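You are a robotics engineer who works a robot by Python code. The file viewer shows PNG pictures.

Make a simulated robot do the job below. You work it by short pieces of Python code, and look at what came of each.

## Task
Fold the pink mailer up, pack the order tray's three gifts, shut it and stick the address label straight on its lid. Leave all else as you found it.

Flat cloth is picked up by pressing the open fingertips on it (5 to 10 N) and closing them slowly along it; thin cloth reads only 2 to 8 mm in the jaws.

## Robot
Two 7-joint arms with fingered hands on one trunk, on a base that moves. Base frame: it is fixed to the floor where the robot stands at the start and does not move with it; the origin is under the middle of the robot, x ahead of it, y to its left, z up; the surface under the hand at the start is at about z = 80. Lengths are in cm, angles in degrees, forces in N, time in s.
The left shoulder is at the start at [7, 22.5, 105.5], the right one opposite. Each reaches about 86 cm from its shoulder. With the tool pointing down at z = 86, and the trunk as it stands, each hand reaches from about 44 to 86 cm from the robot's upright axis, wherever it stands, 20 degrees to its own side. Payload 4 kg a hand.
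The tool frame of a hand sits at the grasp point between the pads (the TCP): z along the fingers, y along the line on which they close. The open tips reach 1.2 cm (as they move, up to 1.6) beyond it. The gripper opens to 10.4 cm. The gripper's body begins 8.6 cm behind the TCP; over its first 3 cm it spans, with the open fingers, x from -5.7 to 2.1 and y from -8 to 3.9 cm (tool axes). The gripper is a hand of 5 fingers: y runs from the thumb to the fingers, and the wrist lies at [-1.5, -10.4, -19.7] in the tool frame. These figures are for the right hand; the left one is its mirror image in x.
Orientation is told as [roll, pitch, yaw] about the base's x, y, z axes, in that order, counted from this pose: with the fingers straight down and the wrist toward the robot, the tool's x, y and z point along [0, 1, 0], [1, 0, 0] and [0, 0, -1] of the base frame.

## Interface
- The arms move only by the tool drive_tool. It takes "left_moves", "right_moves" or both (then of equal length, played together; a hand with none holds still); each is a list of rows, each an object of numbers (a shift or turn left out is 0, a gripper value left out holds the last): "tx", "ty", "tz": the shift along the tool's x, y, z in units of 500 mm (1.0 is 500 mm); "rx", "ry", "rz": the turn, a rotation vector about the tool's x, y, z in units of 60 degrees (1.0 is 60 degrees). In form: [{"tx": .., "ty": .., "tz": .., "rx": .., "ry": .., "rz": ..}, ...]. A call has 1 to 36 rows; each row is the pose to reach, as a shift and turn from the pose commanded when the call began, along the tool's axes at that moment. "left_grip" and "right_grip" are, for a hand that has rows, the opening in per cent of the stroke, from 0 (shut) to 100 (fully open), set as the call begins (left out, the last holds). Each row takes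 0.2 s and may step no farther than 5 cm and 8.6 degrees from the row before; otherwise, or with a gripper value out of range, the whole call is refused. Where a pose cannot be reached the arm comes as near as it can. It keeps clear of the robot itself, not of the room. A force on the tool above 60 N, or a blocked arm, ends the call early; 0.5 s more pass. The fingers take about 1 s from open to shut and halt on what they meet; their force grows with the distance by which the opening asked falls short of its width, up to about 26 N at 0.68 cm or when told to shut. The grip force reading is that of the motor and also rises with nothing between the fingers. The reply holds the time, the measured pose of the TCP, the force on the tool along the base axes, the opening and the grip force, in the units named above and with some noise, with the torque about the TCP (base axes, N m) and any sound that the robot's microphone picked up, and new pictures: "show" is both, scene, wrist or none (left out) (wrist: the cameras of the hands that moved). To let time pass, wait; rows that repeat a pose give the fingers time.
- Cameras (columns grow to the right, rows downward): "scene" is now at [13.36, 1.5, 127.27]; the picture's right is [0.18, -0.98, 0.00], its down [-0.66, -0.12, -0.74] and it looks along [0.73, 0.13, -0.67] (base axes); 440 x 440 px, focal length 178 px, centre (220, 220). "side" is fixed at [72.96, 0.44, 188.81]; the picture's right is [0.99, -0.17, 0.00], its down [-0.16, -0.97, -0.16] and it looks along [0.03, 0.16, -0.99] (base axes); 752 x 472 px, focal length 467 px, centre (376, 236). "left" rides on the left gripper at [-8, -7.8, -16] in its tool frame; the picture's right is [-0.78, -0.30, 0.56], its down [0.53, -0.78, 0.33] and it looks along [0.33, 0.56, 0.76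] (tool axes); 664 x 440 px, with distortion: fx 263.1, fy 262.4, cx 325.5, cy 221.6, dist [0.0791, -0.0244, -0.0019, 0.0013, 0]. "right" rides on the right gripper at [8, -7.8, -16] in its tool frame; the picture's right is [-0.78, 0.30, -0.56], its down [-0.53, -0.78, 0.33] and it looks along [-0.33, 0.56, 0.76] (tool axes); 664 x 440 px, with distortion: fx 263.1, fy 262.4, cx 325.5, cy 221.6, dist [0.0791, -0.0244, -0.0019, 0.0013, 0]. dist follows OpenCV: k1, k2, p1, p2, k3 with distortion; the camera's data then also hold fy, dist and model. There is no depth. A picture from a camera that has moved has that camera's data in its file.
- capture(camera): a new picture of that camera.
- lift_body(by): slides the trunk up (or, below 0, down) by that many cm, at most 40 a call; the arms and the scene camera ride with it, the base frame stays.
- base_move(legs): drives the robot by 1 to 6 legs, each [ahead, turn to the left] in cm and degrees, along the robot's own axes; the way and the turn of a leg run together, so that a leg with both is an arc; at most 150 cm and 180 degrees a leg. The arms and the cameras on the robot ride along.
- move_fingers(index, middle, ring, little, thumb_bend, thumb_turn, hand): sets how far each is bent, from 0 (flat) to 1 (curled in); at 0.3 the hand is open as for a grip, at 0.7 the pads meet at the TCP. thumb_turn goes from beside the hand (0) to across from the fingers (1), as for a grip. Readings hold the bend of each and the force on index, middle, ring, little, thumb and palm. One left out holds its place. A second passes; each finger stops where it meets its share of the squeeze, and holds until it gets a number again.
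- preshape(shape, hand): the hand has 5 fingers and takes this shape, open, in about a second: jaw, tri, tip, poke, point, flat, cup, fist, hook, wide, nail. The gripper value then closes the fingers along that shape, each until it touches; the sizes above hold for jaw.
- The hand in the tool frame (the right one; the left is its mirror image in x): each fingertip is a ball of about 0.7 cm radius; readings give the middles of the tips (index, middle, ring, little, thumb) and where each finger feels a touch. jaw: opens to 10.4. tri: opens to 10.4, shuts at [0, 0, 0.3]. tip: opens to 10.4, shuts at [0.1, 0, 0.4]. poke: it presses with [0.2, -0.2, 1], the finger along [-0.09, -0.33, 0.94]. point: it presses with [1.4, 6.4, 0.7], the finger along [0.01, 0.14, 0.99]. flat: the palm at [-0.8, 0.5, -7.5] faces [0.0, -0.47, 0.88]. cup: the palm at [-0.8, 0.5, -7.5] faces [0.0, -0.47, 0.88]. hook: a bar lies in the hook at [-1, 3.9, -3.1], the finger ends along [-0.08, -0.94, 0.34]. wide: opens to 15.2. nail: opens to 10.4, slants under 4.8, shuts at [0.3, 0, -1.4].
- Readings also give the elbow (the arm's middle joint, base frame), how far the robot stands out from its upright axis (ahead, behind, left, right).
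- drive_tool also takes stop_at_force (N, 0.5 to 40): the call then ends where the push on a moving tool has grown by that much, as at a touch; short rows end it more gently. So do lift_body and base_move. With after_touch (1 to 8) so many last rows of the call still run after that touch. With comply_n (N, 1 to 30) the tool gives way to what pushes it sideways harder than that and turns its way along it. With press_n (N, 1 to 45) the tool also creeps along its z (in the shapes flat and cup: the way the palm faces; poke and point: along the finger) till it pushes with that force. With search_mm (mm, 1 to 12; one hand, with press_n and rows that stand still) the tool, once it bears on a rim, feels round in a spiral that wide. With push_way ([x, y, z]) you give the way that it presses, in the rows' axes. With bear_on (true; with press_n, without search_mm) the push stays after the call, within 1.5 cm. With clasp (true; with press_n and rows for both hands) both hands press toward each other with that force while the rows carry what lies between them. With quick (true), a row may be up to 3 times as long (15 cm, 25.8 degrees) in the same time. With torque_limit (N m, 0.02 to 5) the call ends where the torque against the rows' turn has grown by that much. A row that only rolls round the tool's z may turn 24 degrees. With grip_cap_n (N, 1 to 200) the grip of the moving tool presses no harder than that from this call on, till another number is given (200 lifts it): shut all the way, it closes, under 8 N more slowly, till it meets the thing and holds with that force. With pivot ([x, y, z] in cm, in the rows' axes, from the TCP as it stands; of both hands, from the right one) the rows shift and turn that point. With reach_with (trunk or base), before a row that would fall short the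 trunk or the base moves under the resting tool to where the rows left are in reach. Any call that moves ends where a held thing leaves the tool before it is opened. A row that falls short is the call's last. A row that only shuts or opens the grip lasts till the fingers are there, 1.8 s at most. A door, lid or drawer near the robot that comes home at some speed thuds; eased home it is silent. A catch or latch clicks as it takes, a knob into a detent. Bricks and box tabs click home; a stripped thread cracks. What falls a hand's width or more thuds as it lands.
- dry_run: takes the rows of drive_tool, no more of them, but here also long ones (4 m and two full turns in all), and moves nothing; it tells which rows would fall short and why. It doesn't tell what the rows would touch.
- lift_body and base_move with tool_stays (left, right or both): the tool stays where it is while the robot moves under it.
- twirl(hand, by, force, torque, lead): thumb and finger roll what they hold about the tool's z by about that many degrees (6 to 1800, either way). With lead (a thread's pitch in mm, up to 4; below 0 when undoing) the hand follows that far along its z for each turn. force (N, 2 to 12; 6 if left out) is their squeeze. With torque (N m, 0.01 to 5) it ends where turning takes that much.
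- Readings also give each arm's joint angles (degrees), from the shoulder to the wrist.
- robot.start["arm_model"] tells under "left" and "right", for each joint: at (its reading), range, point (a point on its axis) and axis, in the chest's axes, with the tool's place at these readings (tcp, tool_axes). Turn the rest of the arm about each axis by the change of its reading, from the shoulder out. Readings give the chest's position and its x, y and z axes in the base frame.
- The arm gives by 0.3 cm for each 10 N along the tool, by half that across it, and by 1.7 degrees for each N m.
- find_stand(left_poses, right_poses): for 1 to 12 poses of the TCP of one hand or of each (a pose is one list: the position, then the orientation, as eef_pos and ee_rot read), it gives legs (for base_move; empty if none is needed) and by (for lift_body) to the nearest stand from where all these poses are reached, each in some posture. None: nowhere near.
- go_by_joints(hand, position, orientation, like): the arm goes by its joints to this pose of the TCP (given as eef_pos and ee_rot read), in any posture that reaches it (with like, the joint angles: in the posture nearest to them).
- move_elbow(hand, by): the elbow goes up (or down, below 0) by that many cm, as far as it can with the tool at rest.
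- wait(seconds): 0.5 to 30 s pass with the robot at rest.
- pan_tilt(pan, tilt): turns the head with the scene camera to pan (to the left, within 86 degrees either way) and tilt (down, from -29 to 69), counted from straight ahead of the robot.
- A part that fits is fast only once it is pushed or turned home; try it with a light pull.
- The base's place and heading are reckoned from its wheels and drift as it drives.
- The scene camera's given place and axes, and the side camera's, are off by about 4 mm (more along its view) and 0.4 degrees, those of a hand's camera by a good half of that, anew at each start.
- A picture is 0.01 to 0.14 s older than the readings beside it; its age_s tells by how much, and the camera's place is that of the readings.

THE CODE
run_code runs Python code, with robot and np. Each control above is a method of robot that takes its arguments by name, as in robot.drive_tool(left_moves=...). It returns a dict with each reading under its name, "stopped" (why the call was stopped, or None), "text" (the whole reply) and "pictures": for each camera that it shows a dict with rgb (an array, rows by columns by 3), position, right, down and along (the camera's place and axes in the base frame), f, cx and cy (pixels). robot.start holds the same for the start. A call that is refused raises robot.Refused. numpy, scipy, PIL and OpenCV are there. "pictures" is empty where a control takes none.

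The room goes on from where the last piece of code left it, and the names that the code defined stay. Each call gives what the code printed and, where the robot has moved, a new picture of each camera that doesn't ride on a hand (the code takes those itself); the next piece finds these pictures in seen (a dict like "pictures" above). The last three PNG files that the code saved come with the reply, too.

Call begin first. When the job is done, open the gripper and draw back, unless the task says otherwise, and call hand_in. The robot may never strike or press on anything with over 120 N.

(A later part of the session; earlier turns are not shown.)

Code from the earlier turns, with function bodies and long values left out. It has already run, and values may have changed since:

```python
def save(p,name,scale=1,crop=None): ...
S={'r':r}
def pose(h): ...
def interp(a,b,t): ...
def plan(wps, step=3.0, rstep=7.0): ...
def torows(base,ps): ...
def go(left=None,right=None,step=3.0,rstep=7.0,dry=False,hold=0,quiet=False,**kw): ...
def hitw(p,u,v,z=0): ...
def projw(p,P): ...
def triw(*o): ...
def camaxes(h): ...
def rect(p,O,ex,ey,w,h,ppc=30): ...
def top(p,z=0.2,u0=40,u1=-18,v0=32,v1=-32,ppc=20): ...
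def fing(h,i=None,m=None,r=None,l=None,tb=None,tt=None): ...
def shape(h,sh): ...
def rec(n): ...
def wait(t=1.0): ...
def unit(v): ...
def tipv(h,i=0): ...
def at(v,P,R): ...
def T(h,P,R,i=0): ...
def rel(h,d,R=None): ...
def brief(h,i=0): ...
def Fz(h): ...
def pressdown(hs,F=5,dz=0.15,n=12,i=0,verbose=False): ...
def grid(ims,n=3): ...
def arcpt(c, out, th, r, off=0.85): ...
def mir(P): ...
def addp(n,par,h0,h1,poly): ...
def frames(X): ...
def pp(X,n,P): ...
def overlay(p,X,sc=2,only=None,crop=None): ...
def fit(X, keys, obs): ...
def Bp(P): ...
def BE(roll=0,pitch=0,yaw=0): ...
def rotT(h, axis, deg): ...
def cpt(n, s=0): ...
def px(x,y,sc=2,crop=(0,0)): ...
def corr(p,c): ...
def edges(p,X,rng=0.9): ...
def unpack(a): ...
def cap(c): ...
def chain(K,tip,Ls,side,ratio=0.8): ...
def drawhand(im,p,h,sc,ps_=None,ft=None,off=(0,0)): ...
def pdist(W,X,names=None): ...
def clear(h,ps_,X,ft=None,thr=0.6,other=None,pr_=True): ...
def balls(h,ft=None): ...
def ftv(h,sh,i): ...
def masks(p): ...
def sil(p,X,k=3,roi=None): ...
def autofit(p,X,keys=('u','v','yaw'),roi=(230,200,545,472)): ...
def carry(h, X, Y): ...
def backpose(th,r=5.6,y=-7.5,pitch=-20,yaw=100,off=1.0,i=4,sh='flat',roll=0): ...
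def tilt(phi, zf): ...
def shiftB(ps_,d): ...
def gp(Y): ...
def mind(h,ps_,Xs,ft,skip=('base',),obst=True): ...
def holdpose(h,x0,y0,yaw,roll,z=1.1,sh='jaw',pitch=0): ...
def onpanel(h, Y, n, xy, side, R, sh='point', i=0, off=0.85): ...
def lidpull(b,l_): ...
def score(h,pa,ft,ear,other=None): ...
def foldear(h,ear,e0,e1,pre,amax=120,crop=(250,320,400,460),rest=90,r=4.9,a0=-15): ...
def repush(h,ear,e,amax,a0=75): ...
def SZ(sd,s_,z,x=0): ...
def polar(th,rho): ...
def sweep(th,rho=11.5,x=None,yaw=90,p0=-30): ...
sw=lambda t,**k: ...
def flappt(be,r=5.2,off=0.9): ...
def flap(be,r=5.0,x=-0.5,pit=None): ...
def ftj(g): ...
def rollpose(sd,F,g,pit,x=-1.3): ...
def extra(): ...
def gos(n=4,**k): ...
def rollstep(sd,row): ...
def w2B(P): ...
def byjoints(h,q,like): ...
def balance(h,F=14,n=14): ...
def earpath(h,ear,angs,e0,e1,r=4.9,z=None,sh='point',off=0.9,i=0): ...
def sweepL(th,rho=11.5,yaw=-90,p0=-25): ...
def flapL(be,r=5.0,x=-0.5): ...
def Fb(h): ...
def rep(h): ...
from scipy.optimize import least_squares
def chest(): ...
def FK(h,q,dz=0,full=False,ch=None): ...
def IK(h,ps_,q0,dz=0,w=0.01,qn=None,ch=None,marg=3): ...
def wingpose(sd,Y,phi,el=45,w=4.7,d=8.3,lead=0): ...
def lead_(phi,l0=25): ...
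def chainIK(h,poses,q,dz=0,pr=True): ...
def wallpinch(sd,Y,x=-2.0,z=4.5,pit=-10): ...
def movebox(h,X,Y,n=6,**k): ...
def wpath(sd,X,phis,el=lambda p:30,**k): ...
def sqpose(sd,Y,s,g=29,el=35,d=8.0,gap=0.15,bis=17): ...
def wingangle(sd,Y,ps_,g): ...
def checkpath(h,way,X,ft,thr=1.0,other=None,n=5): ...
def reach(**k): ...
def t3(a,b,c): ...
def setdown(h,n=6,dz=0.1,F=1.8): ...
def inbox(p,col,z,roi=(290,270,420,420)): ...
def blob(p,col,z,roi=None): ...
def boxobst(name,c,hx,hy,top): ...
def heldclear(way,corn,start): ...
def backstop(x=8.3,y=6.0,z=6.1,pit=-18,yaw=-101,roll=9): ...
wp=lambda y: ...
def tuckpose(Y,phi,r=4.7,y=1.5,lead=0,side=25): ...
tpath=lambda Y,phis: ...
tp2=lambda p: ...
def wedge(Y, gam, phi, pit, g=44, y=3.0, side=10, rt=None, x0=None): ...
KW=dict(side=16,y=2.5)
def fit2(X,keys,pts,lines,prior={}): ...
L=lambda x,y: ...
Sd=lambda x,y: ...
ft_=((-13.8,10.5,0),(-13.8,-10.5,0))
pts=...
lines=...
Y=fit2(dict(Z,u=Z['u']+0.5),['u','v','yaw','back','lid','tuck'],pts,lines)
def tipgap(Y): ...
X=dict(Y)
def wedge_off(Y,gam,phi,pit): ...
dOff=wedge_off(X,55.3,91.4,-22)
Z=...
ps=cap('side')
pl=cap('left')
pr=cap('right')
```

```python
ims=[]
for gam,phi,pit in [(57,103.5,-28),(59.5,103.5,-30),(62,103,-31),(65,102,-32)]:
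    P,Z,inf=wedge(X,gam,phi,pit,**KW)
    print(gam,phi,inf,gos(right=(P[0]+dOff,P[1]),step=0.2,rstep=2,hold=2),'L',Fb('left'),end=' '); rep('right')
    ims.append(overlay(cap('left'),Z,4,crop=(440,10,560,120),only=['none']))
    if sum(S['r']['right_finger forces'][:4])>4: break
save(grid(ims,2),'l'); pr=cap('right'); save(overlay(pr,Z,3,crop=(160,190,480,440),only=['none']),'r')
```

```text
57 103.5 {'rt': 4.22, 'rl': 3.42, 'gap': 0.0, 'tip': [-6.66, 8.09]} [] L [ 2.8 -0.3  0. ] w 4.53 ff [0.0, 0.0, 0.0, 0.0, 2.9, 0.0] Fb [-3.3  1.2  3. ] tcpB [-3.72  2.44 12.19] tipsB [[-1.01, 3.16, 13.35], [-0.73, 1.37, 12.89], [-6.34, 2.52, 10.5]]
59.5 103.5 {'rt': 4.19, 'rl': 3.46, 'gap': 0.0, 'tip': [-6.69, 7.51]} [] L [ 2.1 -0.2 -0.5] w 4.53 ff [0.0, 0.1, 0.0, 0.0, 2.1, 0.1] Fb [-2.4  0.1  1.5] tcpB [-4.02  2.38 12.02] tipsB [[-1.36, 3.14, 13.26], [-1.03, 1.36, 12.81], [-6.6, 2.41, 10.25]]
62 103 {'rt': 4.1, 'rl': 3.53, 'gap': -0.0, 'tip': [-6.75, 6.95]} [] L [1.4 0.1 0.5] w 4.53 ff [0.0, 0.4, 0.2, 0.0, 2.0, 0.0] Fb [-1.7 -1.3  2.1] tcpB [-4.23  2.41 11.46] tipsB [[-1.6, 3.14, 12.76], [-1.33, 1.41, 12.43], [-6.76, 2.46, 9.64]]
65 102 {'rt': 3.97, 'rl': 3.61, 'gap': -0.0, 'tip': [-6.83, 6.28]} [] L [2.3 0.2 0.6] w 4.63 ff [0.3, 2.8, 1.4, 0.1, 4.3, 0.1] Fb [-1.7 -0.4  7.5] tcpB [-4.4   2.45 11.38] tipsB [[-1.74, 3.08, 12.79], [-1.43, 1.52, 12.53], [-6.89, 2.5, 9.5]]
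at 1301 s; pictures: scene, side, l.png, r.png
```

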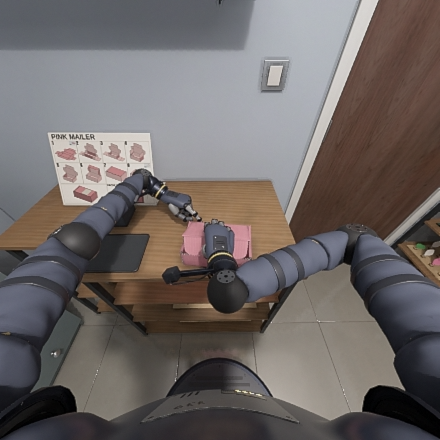

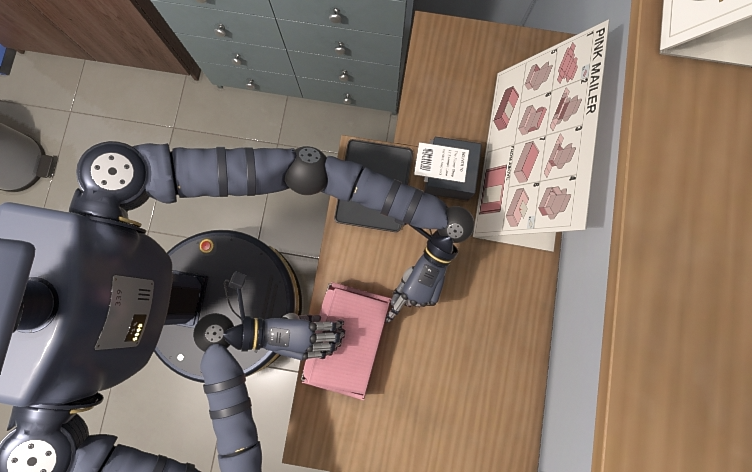

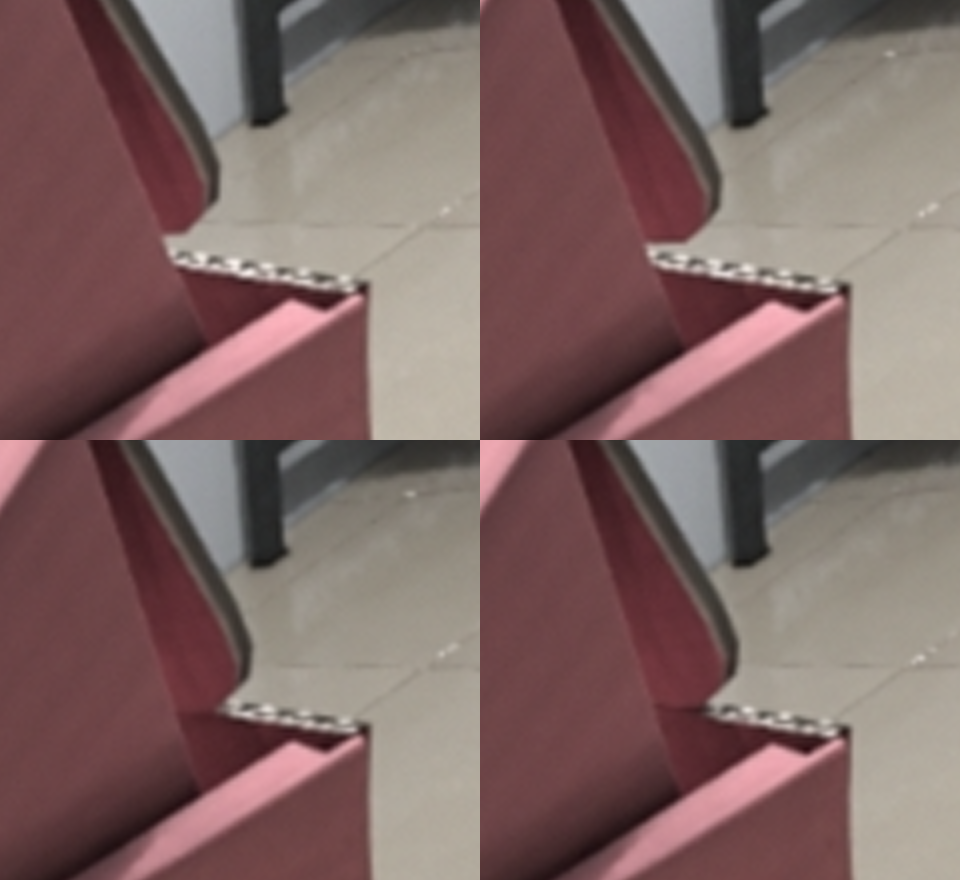

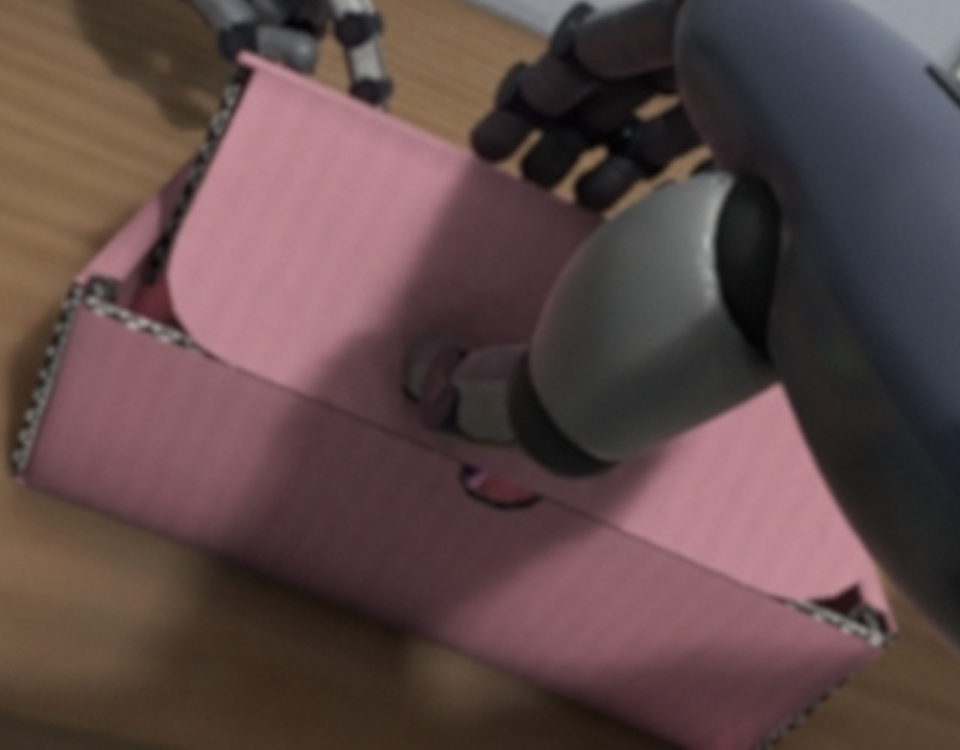

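```python
import inspect
print(X, KW, dOff)
pl=cap('left'); pr=cap('right')
save(pl['rgb'],'l.png',2); save(pr['rgb'],'r.png',2); save(pl['rgb'],'lc.png',8,(430,0,570,130))
```

```text
{'u': -4.69, 'v': 0.19, 'yaw': -6.01, 'z': 0.2, 'front': 88.5, 'back': 91.26, 'earFR': 90, 'earBR': 90, 'sideR': 90, 'spineR': 90, 'innerR': 90, 'earFL': 90, 'earBL': 90, 'sideL': 90, 'spineL': 90, 'innerL': 90, 'wingL': 92.5, 'wingR': 95, 'tuck': 91.36, 'lid': 54.02} {'side': 16, 'y': 2.5} [ 0.14 -0.02  0.07]
at 1301 s; pictures: l.png.png, r.png.png, lc.png.png
```

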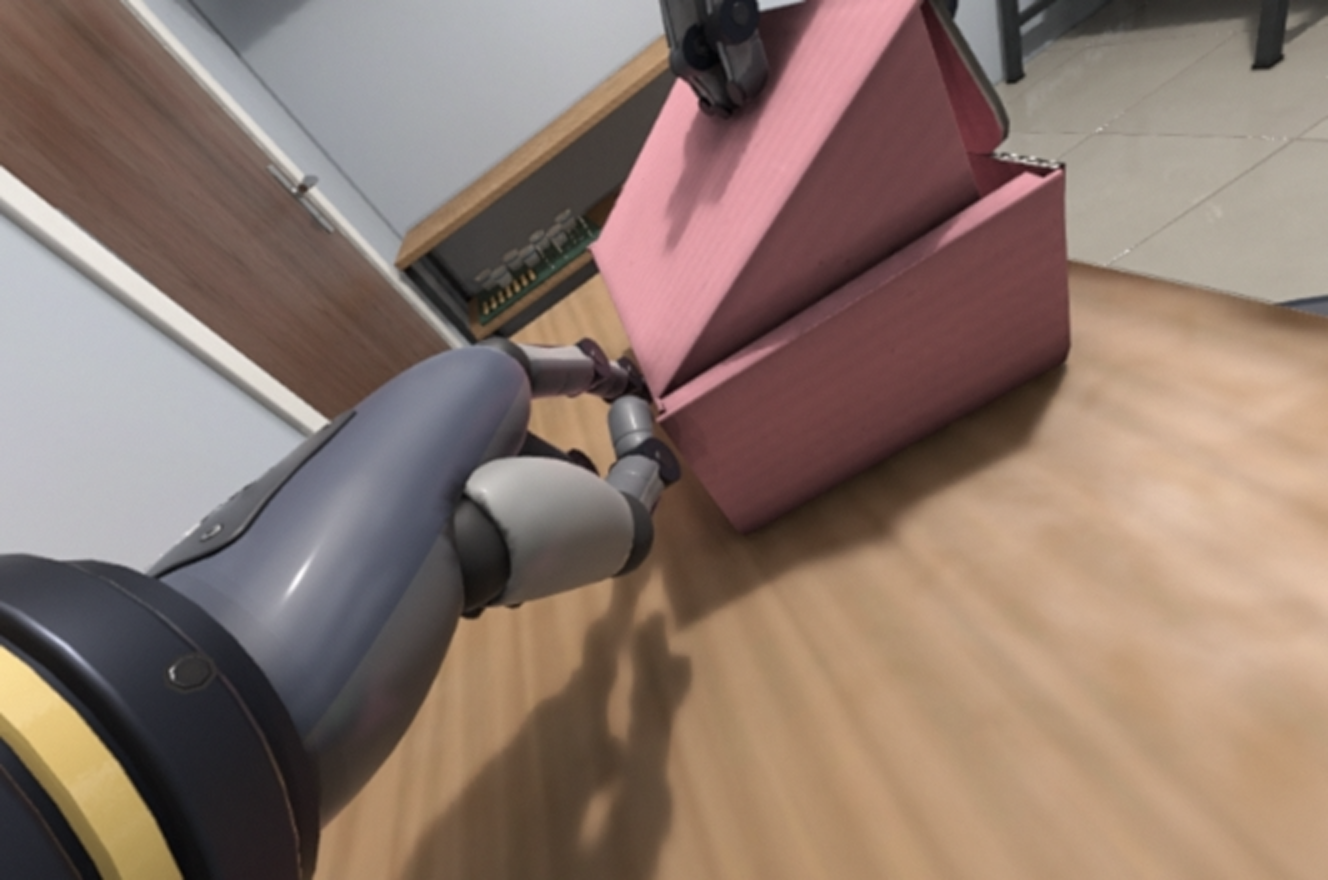

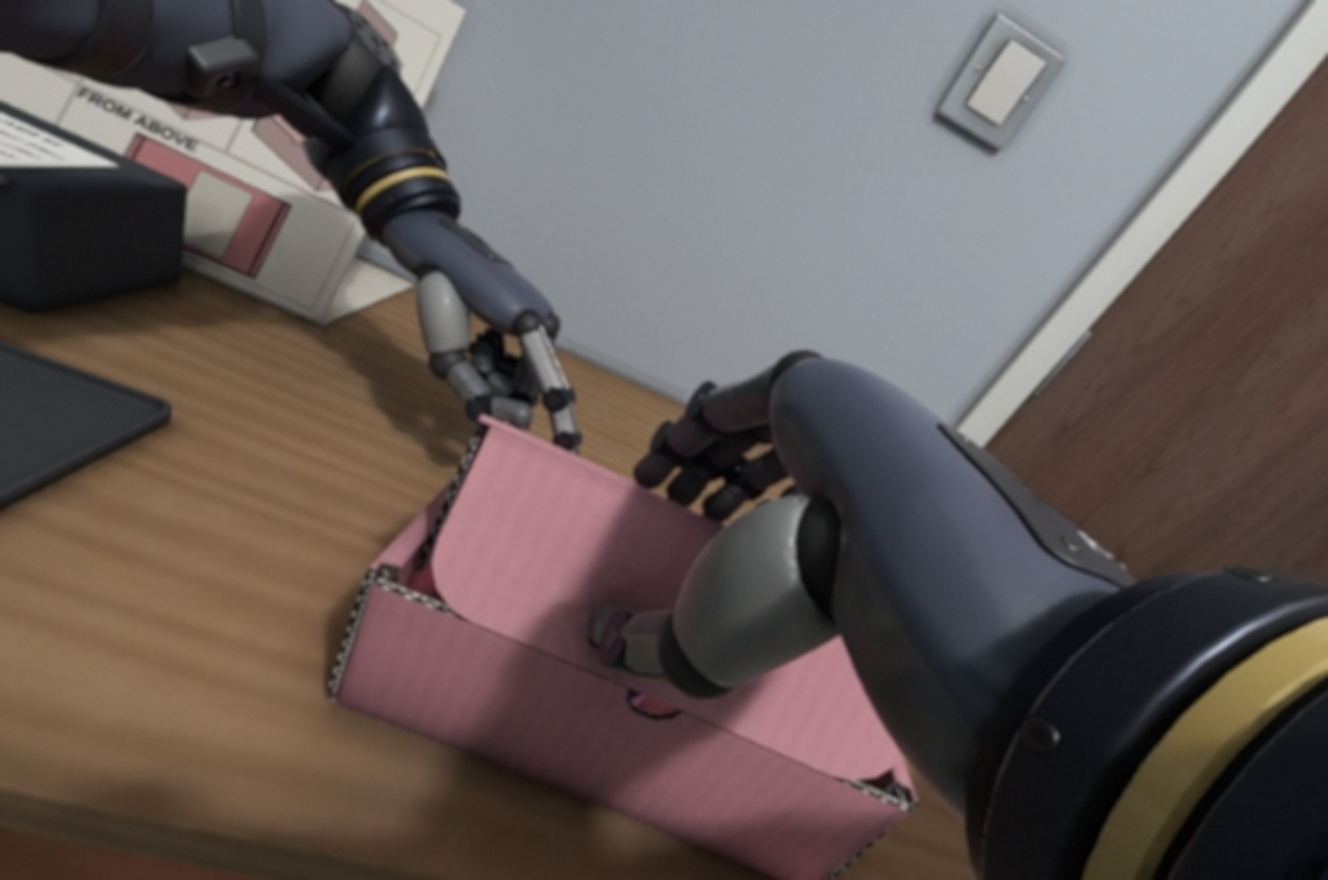

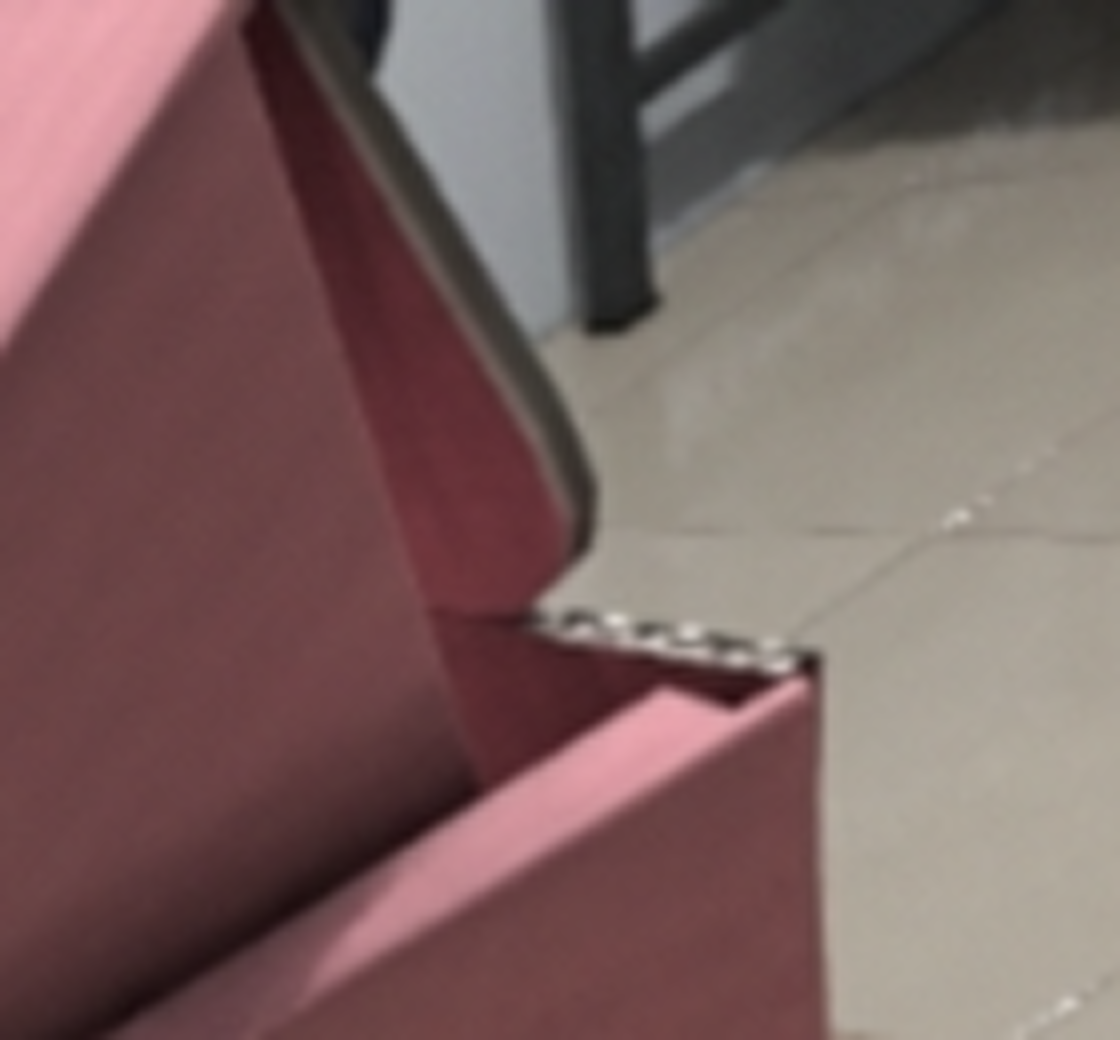

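```python
rep('right'); rep('left')
for g_,f_ in [(65,102),(61,102),(60,104),(60,107),(61,107),(63,107),(65,106),(68,104),(70,100)]:
    P,Z,info=wedge(X,g_,f_,-32,**KW)
    print(g_,f_,w2B(P[0]+dOff).round(2),w2B(P[0]+dOff+P[1]@ftj(44)[4]).round(2),info)
```

```text
w 4.63 ff [0.3, 2.8, 1.4, 0.1, 4.3, 0.1] Fb [-1.7 -0.4  7.5] tcpB [-4.4   2.45 11.38] tipsB [[-1.74, 3.08, 12.79], [-1.43, 1.52, 12.53], [-6.89, 2.5, 9.5]]
w 0.02 ff [2.3, 0.1, 0.1, 0.0, 0.1, 0.1] Fb [2.3 0.2 0.6] tcpB [ 9.28 12.01  3.87] tipsB [[7.49, 6.35, 6.13], [11.34, 14.27, 8.89], [7.83, 10.15, 7.65]]
65 102 [-4.39  2.42 11.  ] [-6.82  2.49  9.12] {'rt': 3.97, 'rl': 3.61, 'gap': -0.0, 'tip': [-6.83, 6.28]}
61 102 [-4.31  2.42 11.7 ] [-6.73  2.49  9.82] {'rt': 4.22, 'rl': 3.31, 'gap': 0.0, 'tip': [-6.86, 7.22]}
60 104 [-4.14  2.42 11.8 ] [-6.57  2.49  9.93] {'rt': 4.28, 'rl': 3.38, 'gap': 0.0, 'tip': [-6.64, 7.38]}
60 107 [-3.94  2.42 11.68] [-6.37  2.49  9.81] {'rt': 4.3, 'rl': 3.61, 'gap': 0.0, 'tip': [-6.3, 7.29]}
61 107 [-3.97  2.42 11.51] [-6.4   2.49  9.64] {'rt': 4.24, 'rl': 3.69, 'gap': 0.0, 'tip': [-6.3, 7.06]}
63 107 [-4.02  2.42 11.18] [-6.45  2.49  9.3 ] {'rt': 4.11, 'rl': 3.83, 'gap': 0.0, 'tip': [-6.29, 6.61]}
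65 106 [-4.13  2.42 10.87] [-6.56  2.49  9.  ] {'rt': 3.98, 'rl': 3.89, 'gap': -0.0, 'tip': [-6.37, 6.18]}
68 104 [-4.31  2.42 10.43] [-6.74  2.49  8.56] {'rt': 3.77, 'rl': 3.95, 'gap': 0.0, 'tip': [-6.53, 5.54]}
70 100 [-4.57  2.42 10.19] [-7.    2.49  8.32] {'rt': 3.63, 'rl': 3.82, 'gap': -0.0, 'tip': [-6.92, 5.16]}
at 1301 s; pictures: none, as the robot has not moved
```

```python
def wp(g_,f_,pit=-32):
    P,Z,info=wedge(X,g_,f_,pit,**KW); return (P[0]+dOff,P[1])
r=go(right=[wp(59,103),wp(59,107)],step=0.2,rstep=1,hold=3,quiet=True); rep('right'); rep('left')
def look2():
    global pl,pr
    pl=cap('left'); pr=cap('right')
    save(pr['rgb'],'r',4,(160,190,480,440)); save(pl['rgb'],'lc',8,(430,0,570,130))
look2()
```

```text
w 4.55 ff [0.1, 0.6, 0.5, 0.0, 2.9, 0.0] Fb [-3.1 -0.4  1.3] tcpB [-4.13  2.43 11.53] tipsB [[-1.47, 3.06, 12.93], [-1.25, 1.53, 12.54], [-6.56, 2.49, 9.71]]
w 9.6 ff [1.7, 0.1, 0.0, 0.2, 0.0, 0.1] Fb [ 1.9 -0.   1.5] tcpB [ 9.29 12.01  3.87] tipsB [[7.49, 6.36, 6.13], [11.35, 14.27, 8.89], [7.84, 10.16, 7.65]]
at 1303 s; pictures: scene, side, r.png, lc.png
```

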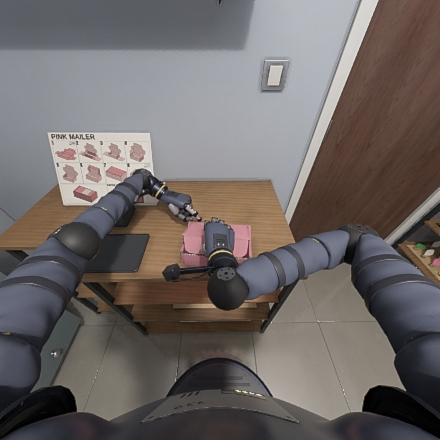

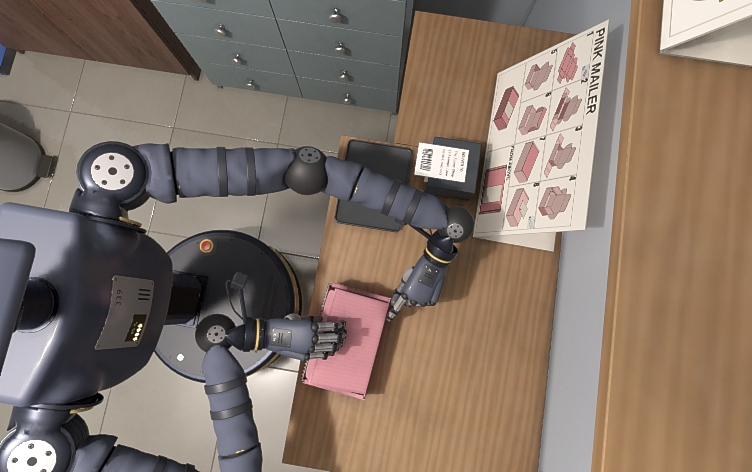

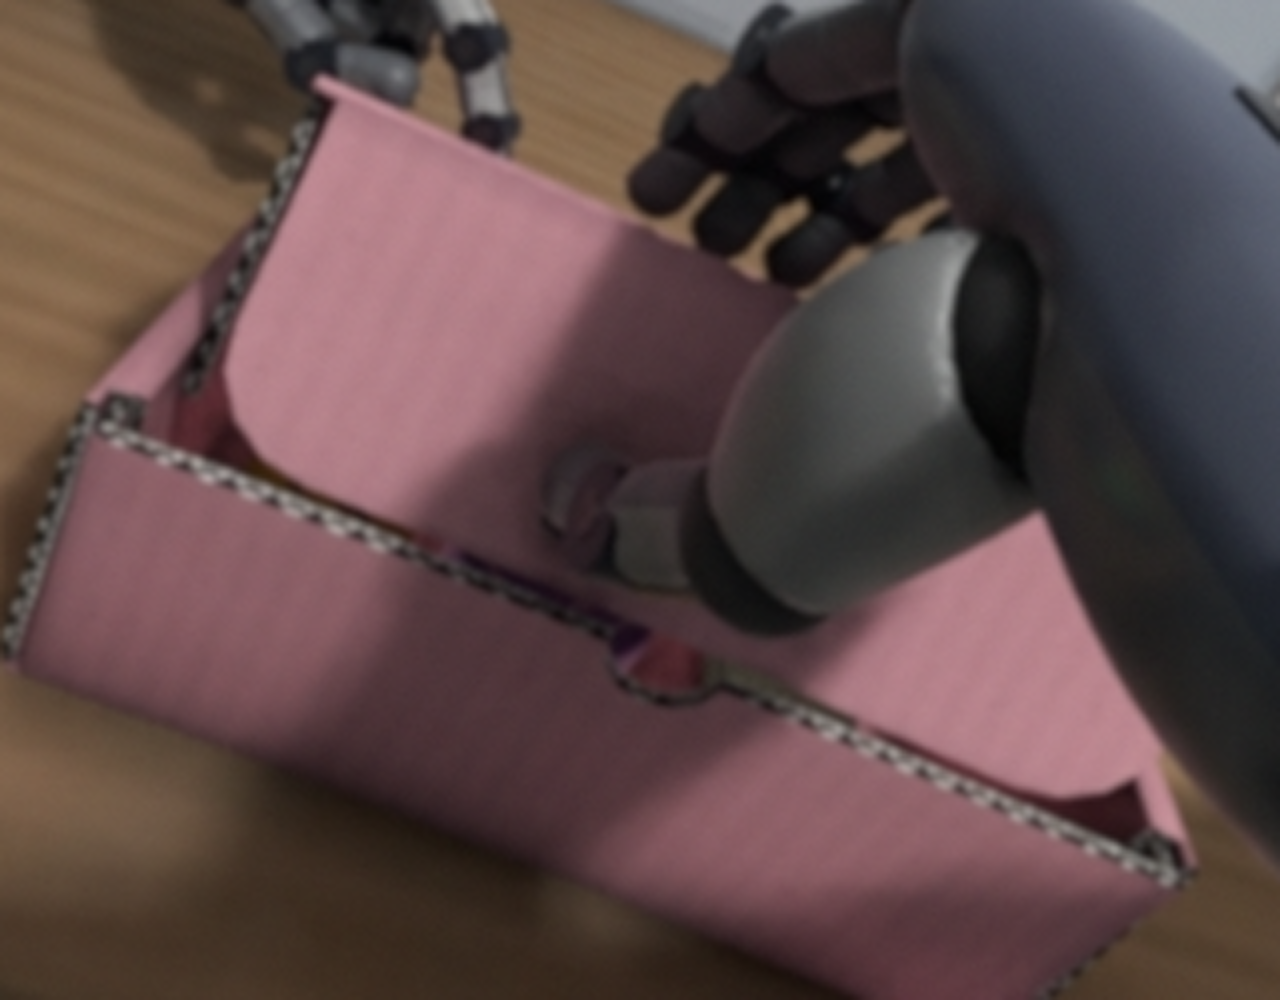

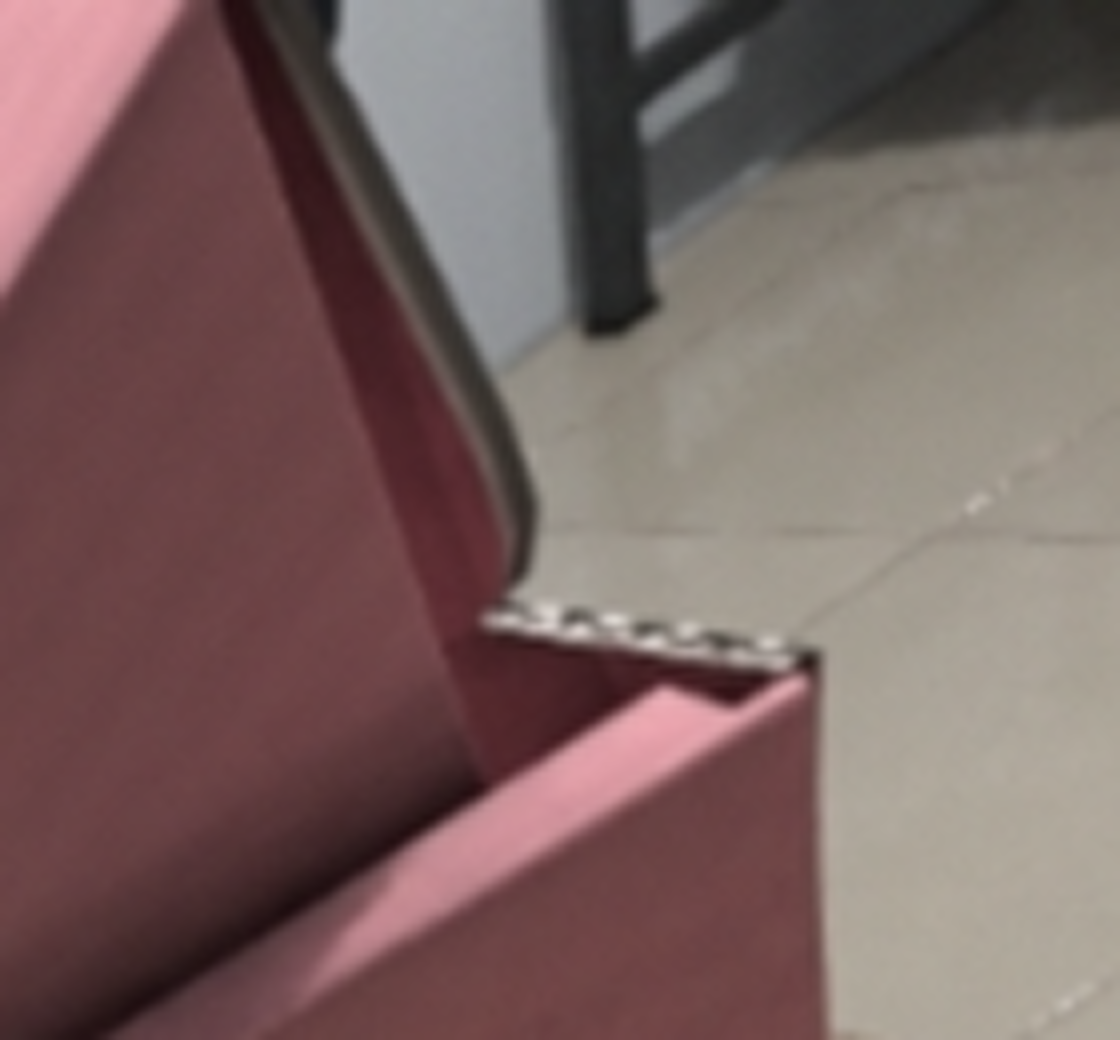

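```python
r=go(right=[wp(62,106.5),wp(64,105),wp(67,103)],step=0.2,rstep=1,hold=3,quiet=True,stop_at_force=6); print(r['stopped']); rep('right'); rep('left')
look2()
```

```text
None
w 4.59 ff [0.1, 2.4, 0.9, 0.1, 2.6, 0.0] Fb [-1.4 -2.1  1.8] tcpB [-4.2   2.46 10.66] tipsB [[-1.53, 3.08, 12.04], [-1.3, 1.55, 11.64], [-6.8, 2.54, 8.67]]
w 0.0 ff [1.9, 0.1, 0.0, 0.0, 0.0, 0.0] Fb [1.7 1.5 0.6] tcpB [ 9.29 12.03  3.86] tipsB [[7.49, 6.38, 6.13], [11.36, 14.3, 8.88], [7.84, 10.19, 7.65]]
at 1305 s; pictures: scene, side, r.png, lc.png
```

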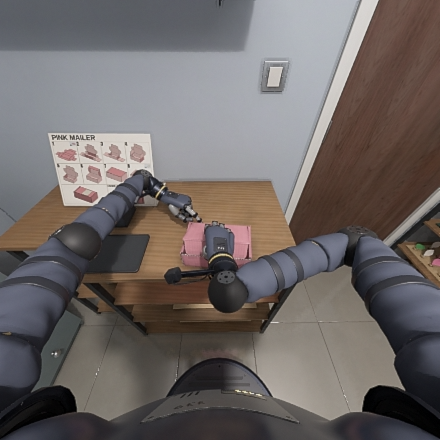

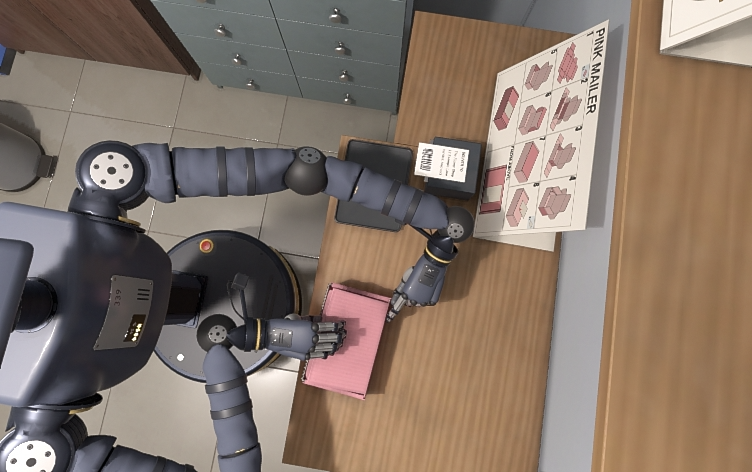

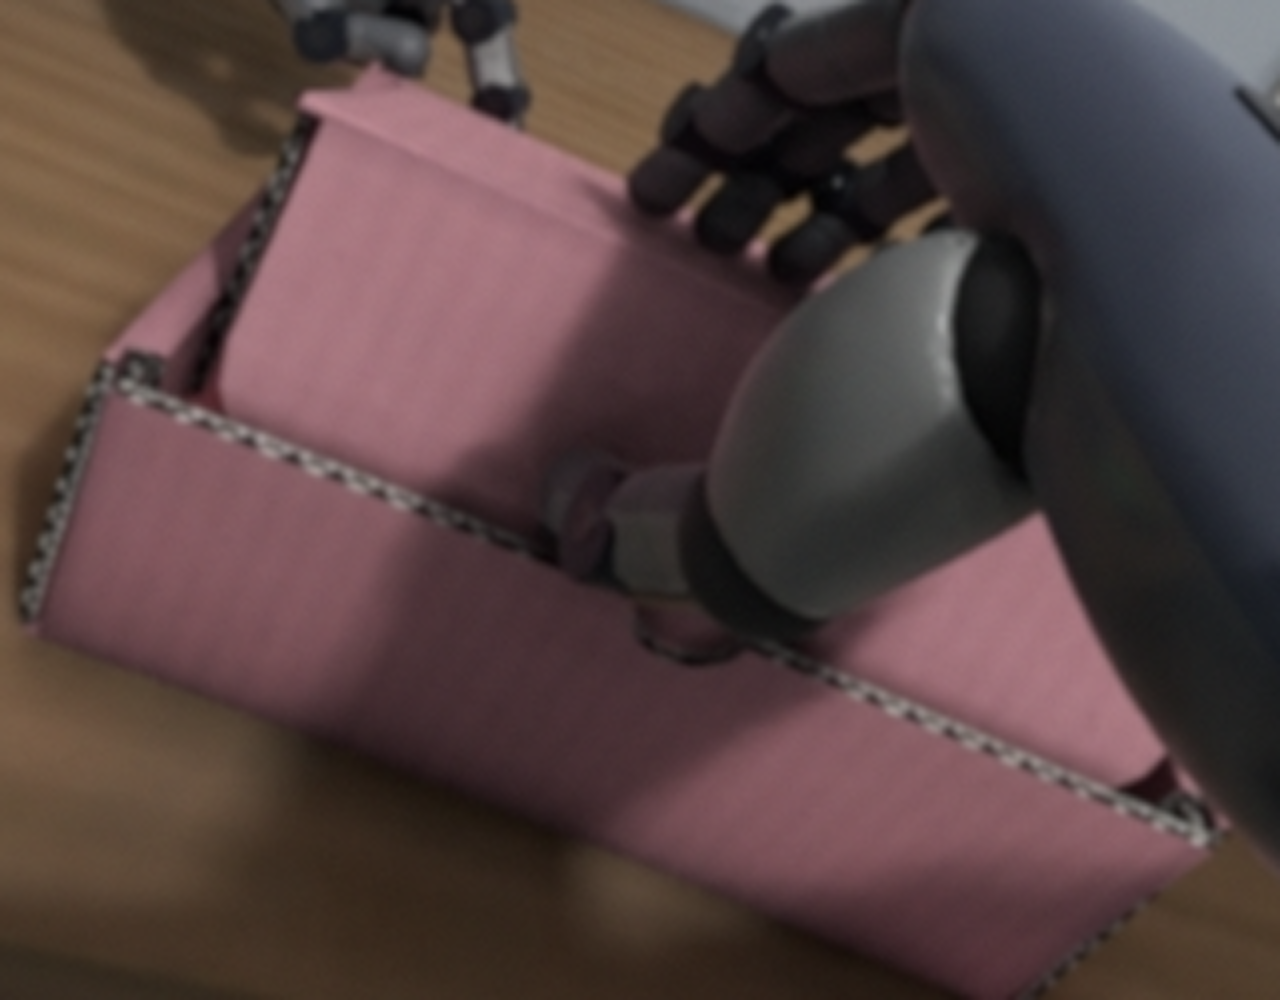

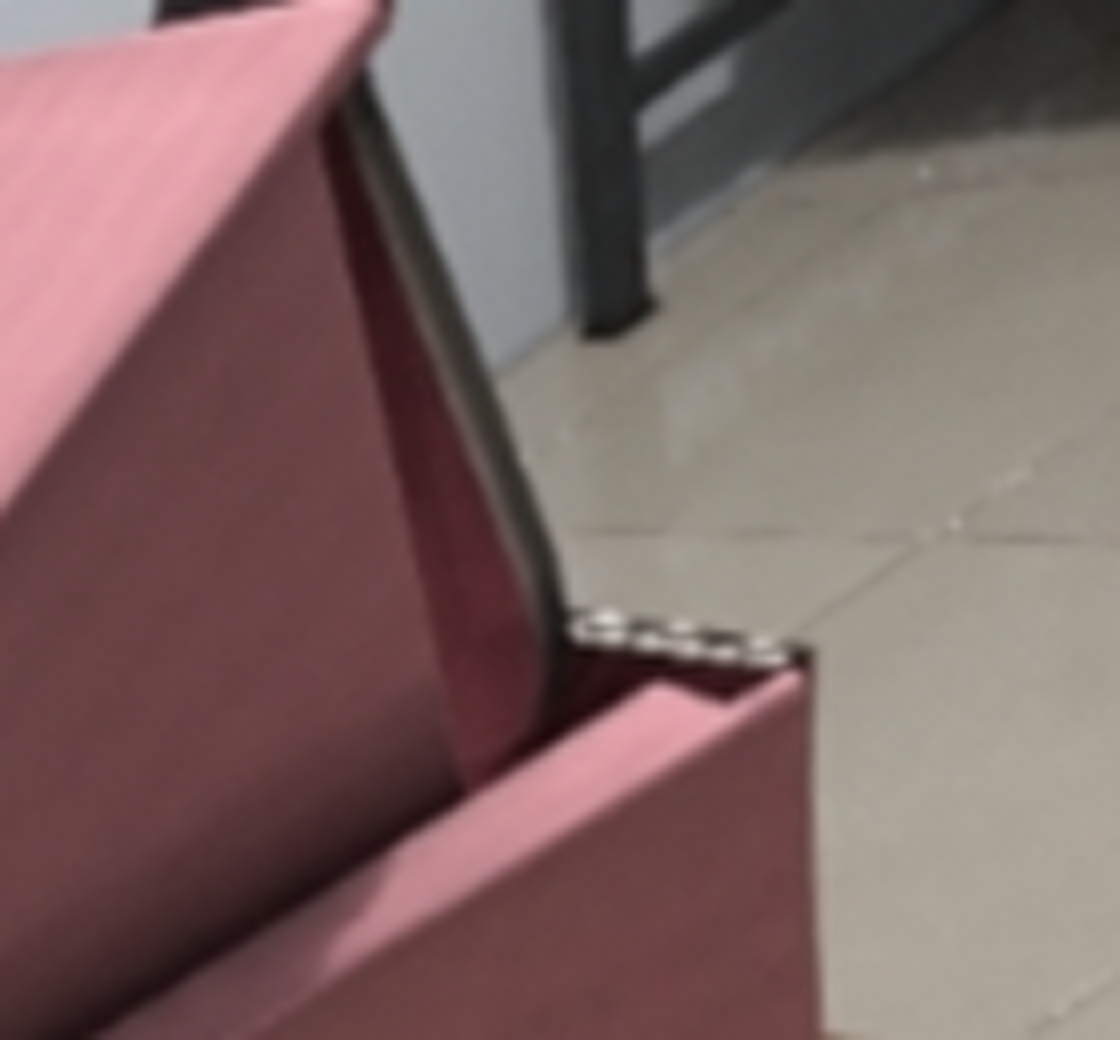

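```python
P0=wp(67,103)
w1=shiftB(P0,[-1.0,0,0]); w2=shiftB(P0,[-1.8,0,-0.1]); w3=shiftB(P0,[-1.8,0,-1.8])
print(reach(right=[w1,w2,w3,shiftB(P0,[-1.8,0,-4.2])]))
r=go(right=[w1,w2],step=0.25,rstep=1,hold=2,quiet=True,stop_at_force=6); print(r['stopped']); rep('right'); rep('left')
if not r['stopped']:
    r=go(right=[w3],step=0.25,rstep=1,hold=3,quiet=True,stop_at_force=6); print(r['stopped']); rep('right'); rep('left')
look2()
```

```text
every row is in reach
right fingertips at the last pose, as now bent (base frame): [[63.4, -0.4, 87.8], [63.0, -2.0, 87.4], [62.4, -3.6, 87.3], [61.4, -5.1, 88.1], [58.5, 1.3, 84.5]]
True
None
w 4.41 ff [0.0, 1.9, 0.5, 0.1, 0.0, 0.1] Fb [ 1.4 -0.7  2.3] tcpB [-5.97  2.38 10.55] tipsB [[-3.31, 3.0, 11.96], [-3.08, 1.47, 11.56], [-8.38, 2.42, 8.65]]
w 9.63 ff [0.1, 0.0, 0.0, 0.0, 0.1, 0.0] Fb [-0.5 -0.3  0.1] tcpB [ 9.28 12.01  3.84] tipsB [[7.46, 6.36, 6.1], [11.35, 14.26, 8.86], [7.82, 10.16, 7.62]]
stopped in row 6 (right hand): the force on the tool changed by as much as was asked; the commanded pose now lies on the row's line, as far along as the tool got
w 4.73 ff [0.1, 0.5, 0.1, 0.0, 0.2, 0.1] Fb [0.  0.2 0.4] tcpB [-6.27  2.5   9.54] tipsB [[-3.61, 3.13, 10.95], [-3.47, 1.55, 10.63], [-8.87, 2.65, 7.55]]
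w 9.63 ff [0.0, 0.1, 0.0, 0.0, 0.1, 0.0] Fb [-0.6 -0.9 -0.4] tcpB [ 9.27 12.02  3.83] tipsB [[7.44, 6.37, 6.09], [11.34, 14.27, 8.85], [7.81, 10.17, 7.61]]
at 1310 s; pictures: scene, side, r.png, lc.png
```

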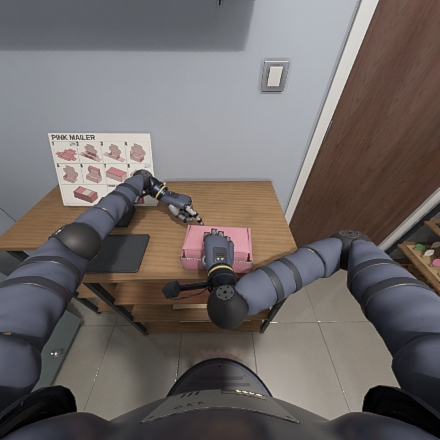

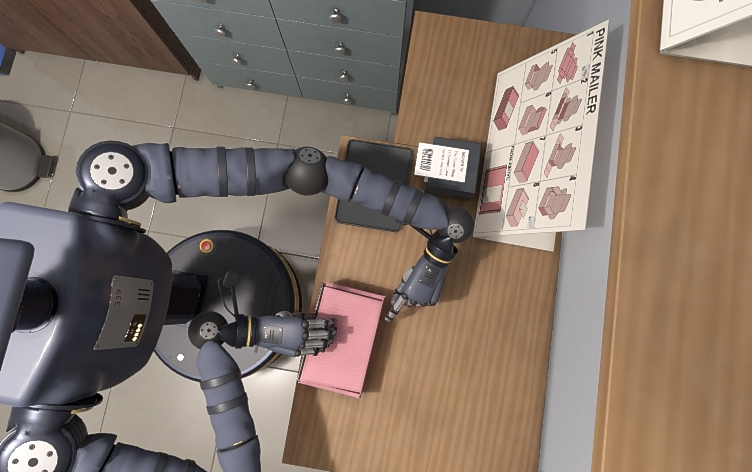

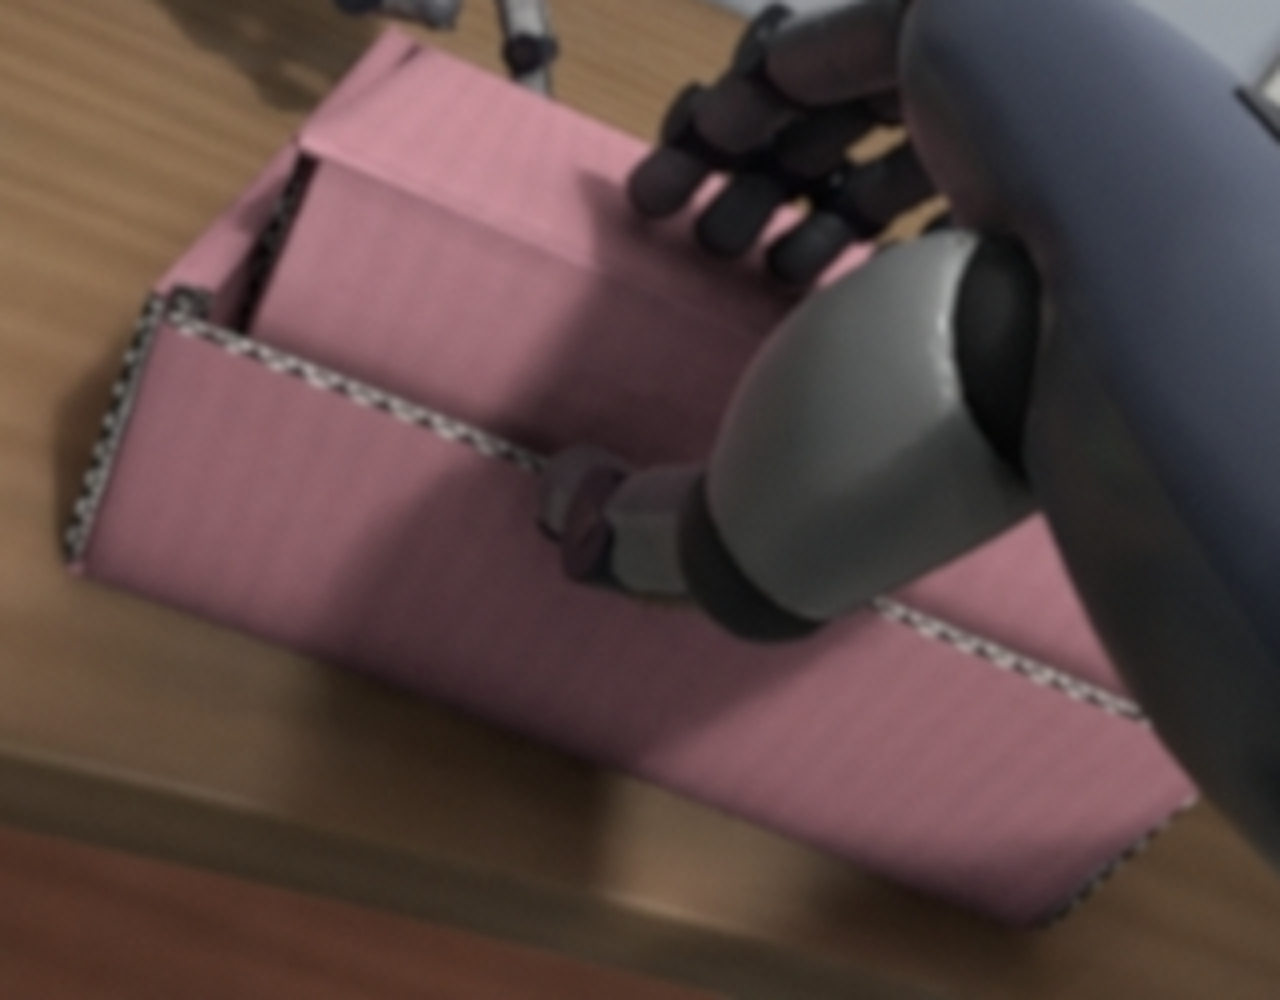

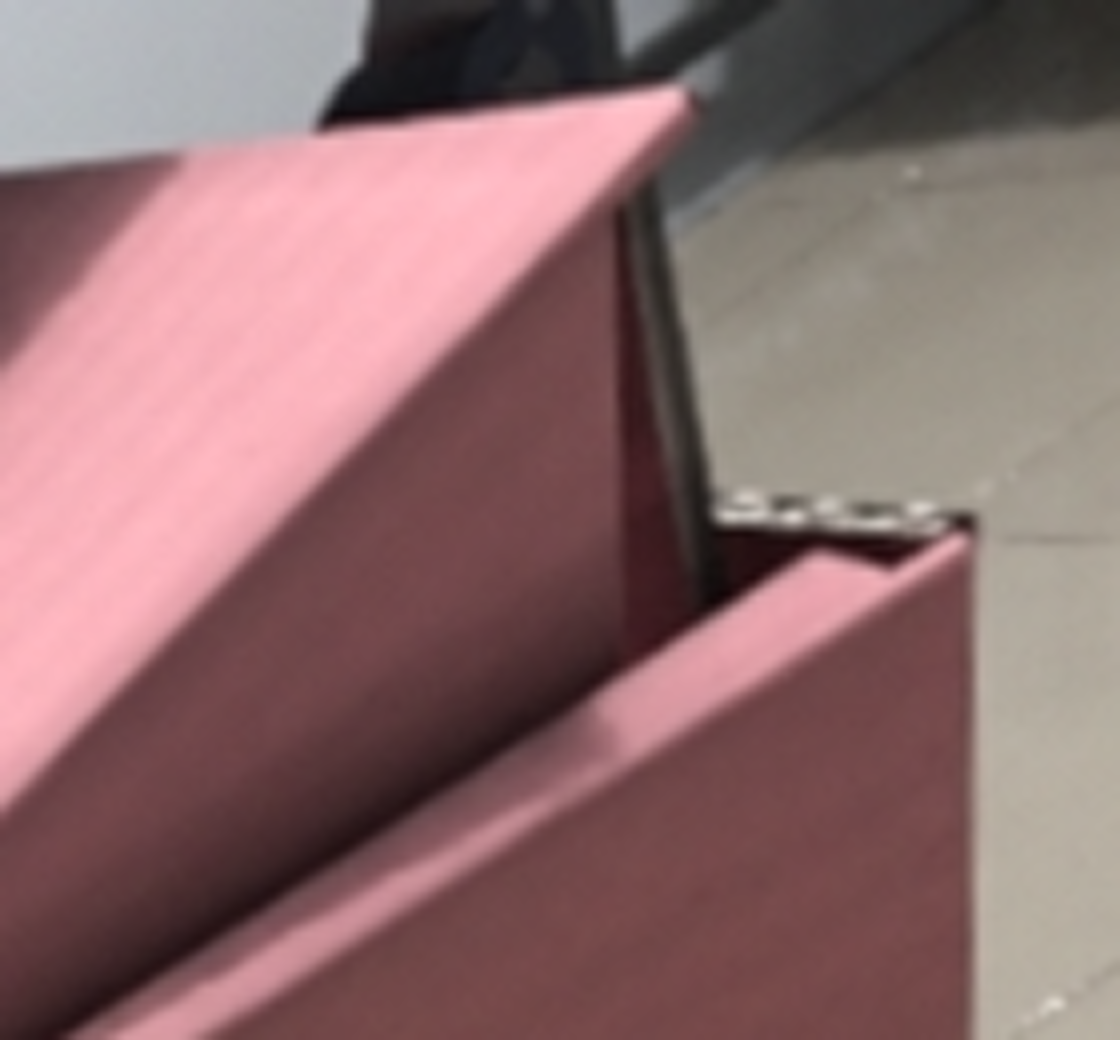

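```python
Pc=pose('right'); yv=Pc[1][:,1]
r=go(right=[(Pc[0]-0.45*yv,Pc[1])],step=0.5,hold=2,quiet=True,right_grip=53); rep('right')
Pc=pose('right')
r=go(right=[(Pc[0]-0.45*yv,Pc[1])],step=0.5,hold=3,quiet=True,right_grip=62); rep('right')
look2()
ps=cap('side')
X1=dict(X,u=X['u']-1.3,lid=72,tuck=98)
try:
    X1=autofit(ps,X1,['u','v','yaw'])
except Exception as e: print('err',e)
print(X1)
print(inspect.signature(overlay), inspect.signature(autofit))
```

```text
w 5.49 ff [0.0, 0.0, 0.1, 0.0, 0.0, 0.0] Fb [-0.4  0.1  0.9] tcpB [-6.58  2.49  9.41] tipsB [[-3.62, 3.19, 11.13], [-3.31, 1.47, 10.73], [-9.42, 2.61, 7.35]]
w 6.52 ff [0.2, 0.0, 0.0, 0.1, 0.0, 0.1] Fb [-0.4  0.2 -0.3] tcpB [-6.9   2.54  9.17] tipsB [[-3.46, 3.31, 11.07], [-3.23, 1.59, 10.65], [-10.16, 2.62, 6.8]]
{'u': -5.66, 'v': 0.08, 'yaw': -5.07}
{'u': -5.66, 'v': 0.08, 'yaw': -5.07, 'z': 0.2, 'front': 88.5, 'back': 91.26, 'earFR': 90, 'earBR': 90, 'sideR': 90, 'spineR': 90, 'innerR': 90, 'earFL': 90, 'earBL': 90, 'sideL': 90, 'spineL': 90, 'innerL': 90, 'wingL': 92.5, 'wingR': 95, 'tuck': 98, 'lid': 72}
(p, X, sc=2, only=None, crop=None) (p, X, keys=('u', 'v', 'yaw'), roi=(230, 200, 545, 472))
at 1311 s; pictures: scene, side, r.png, lc.png
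```

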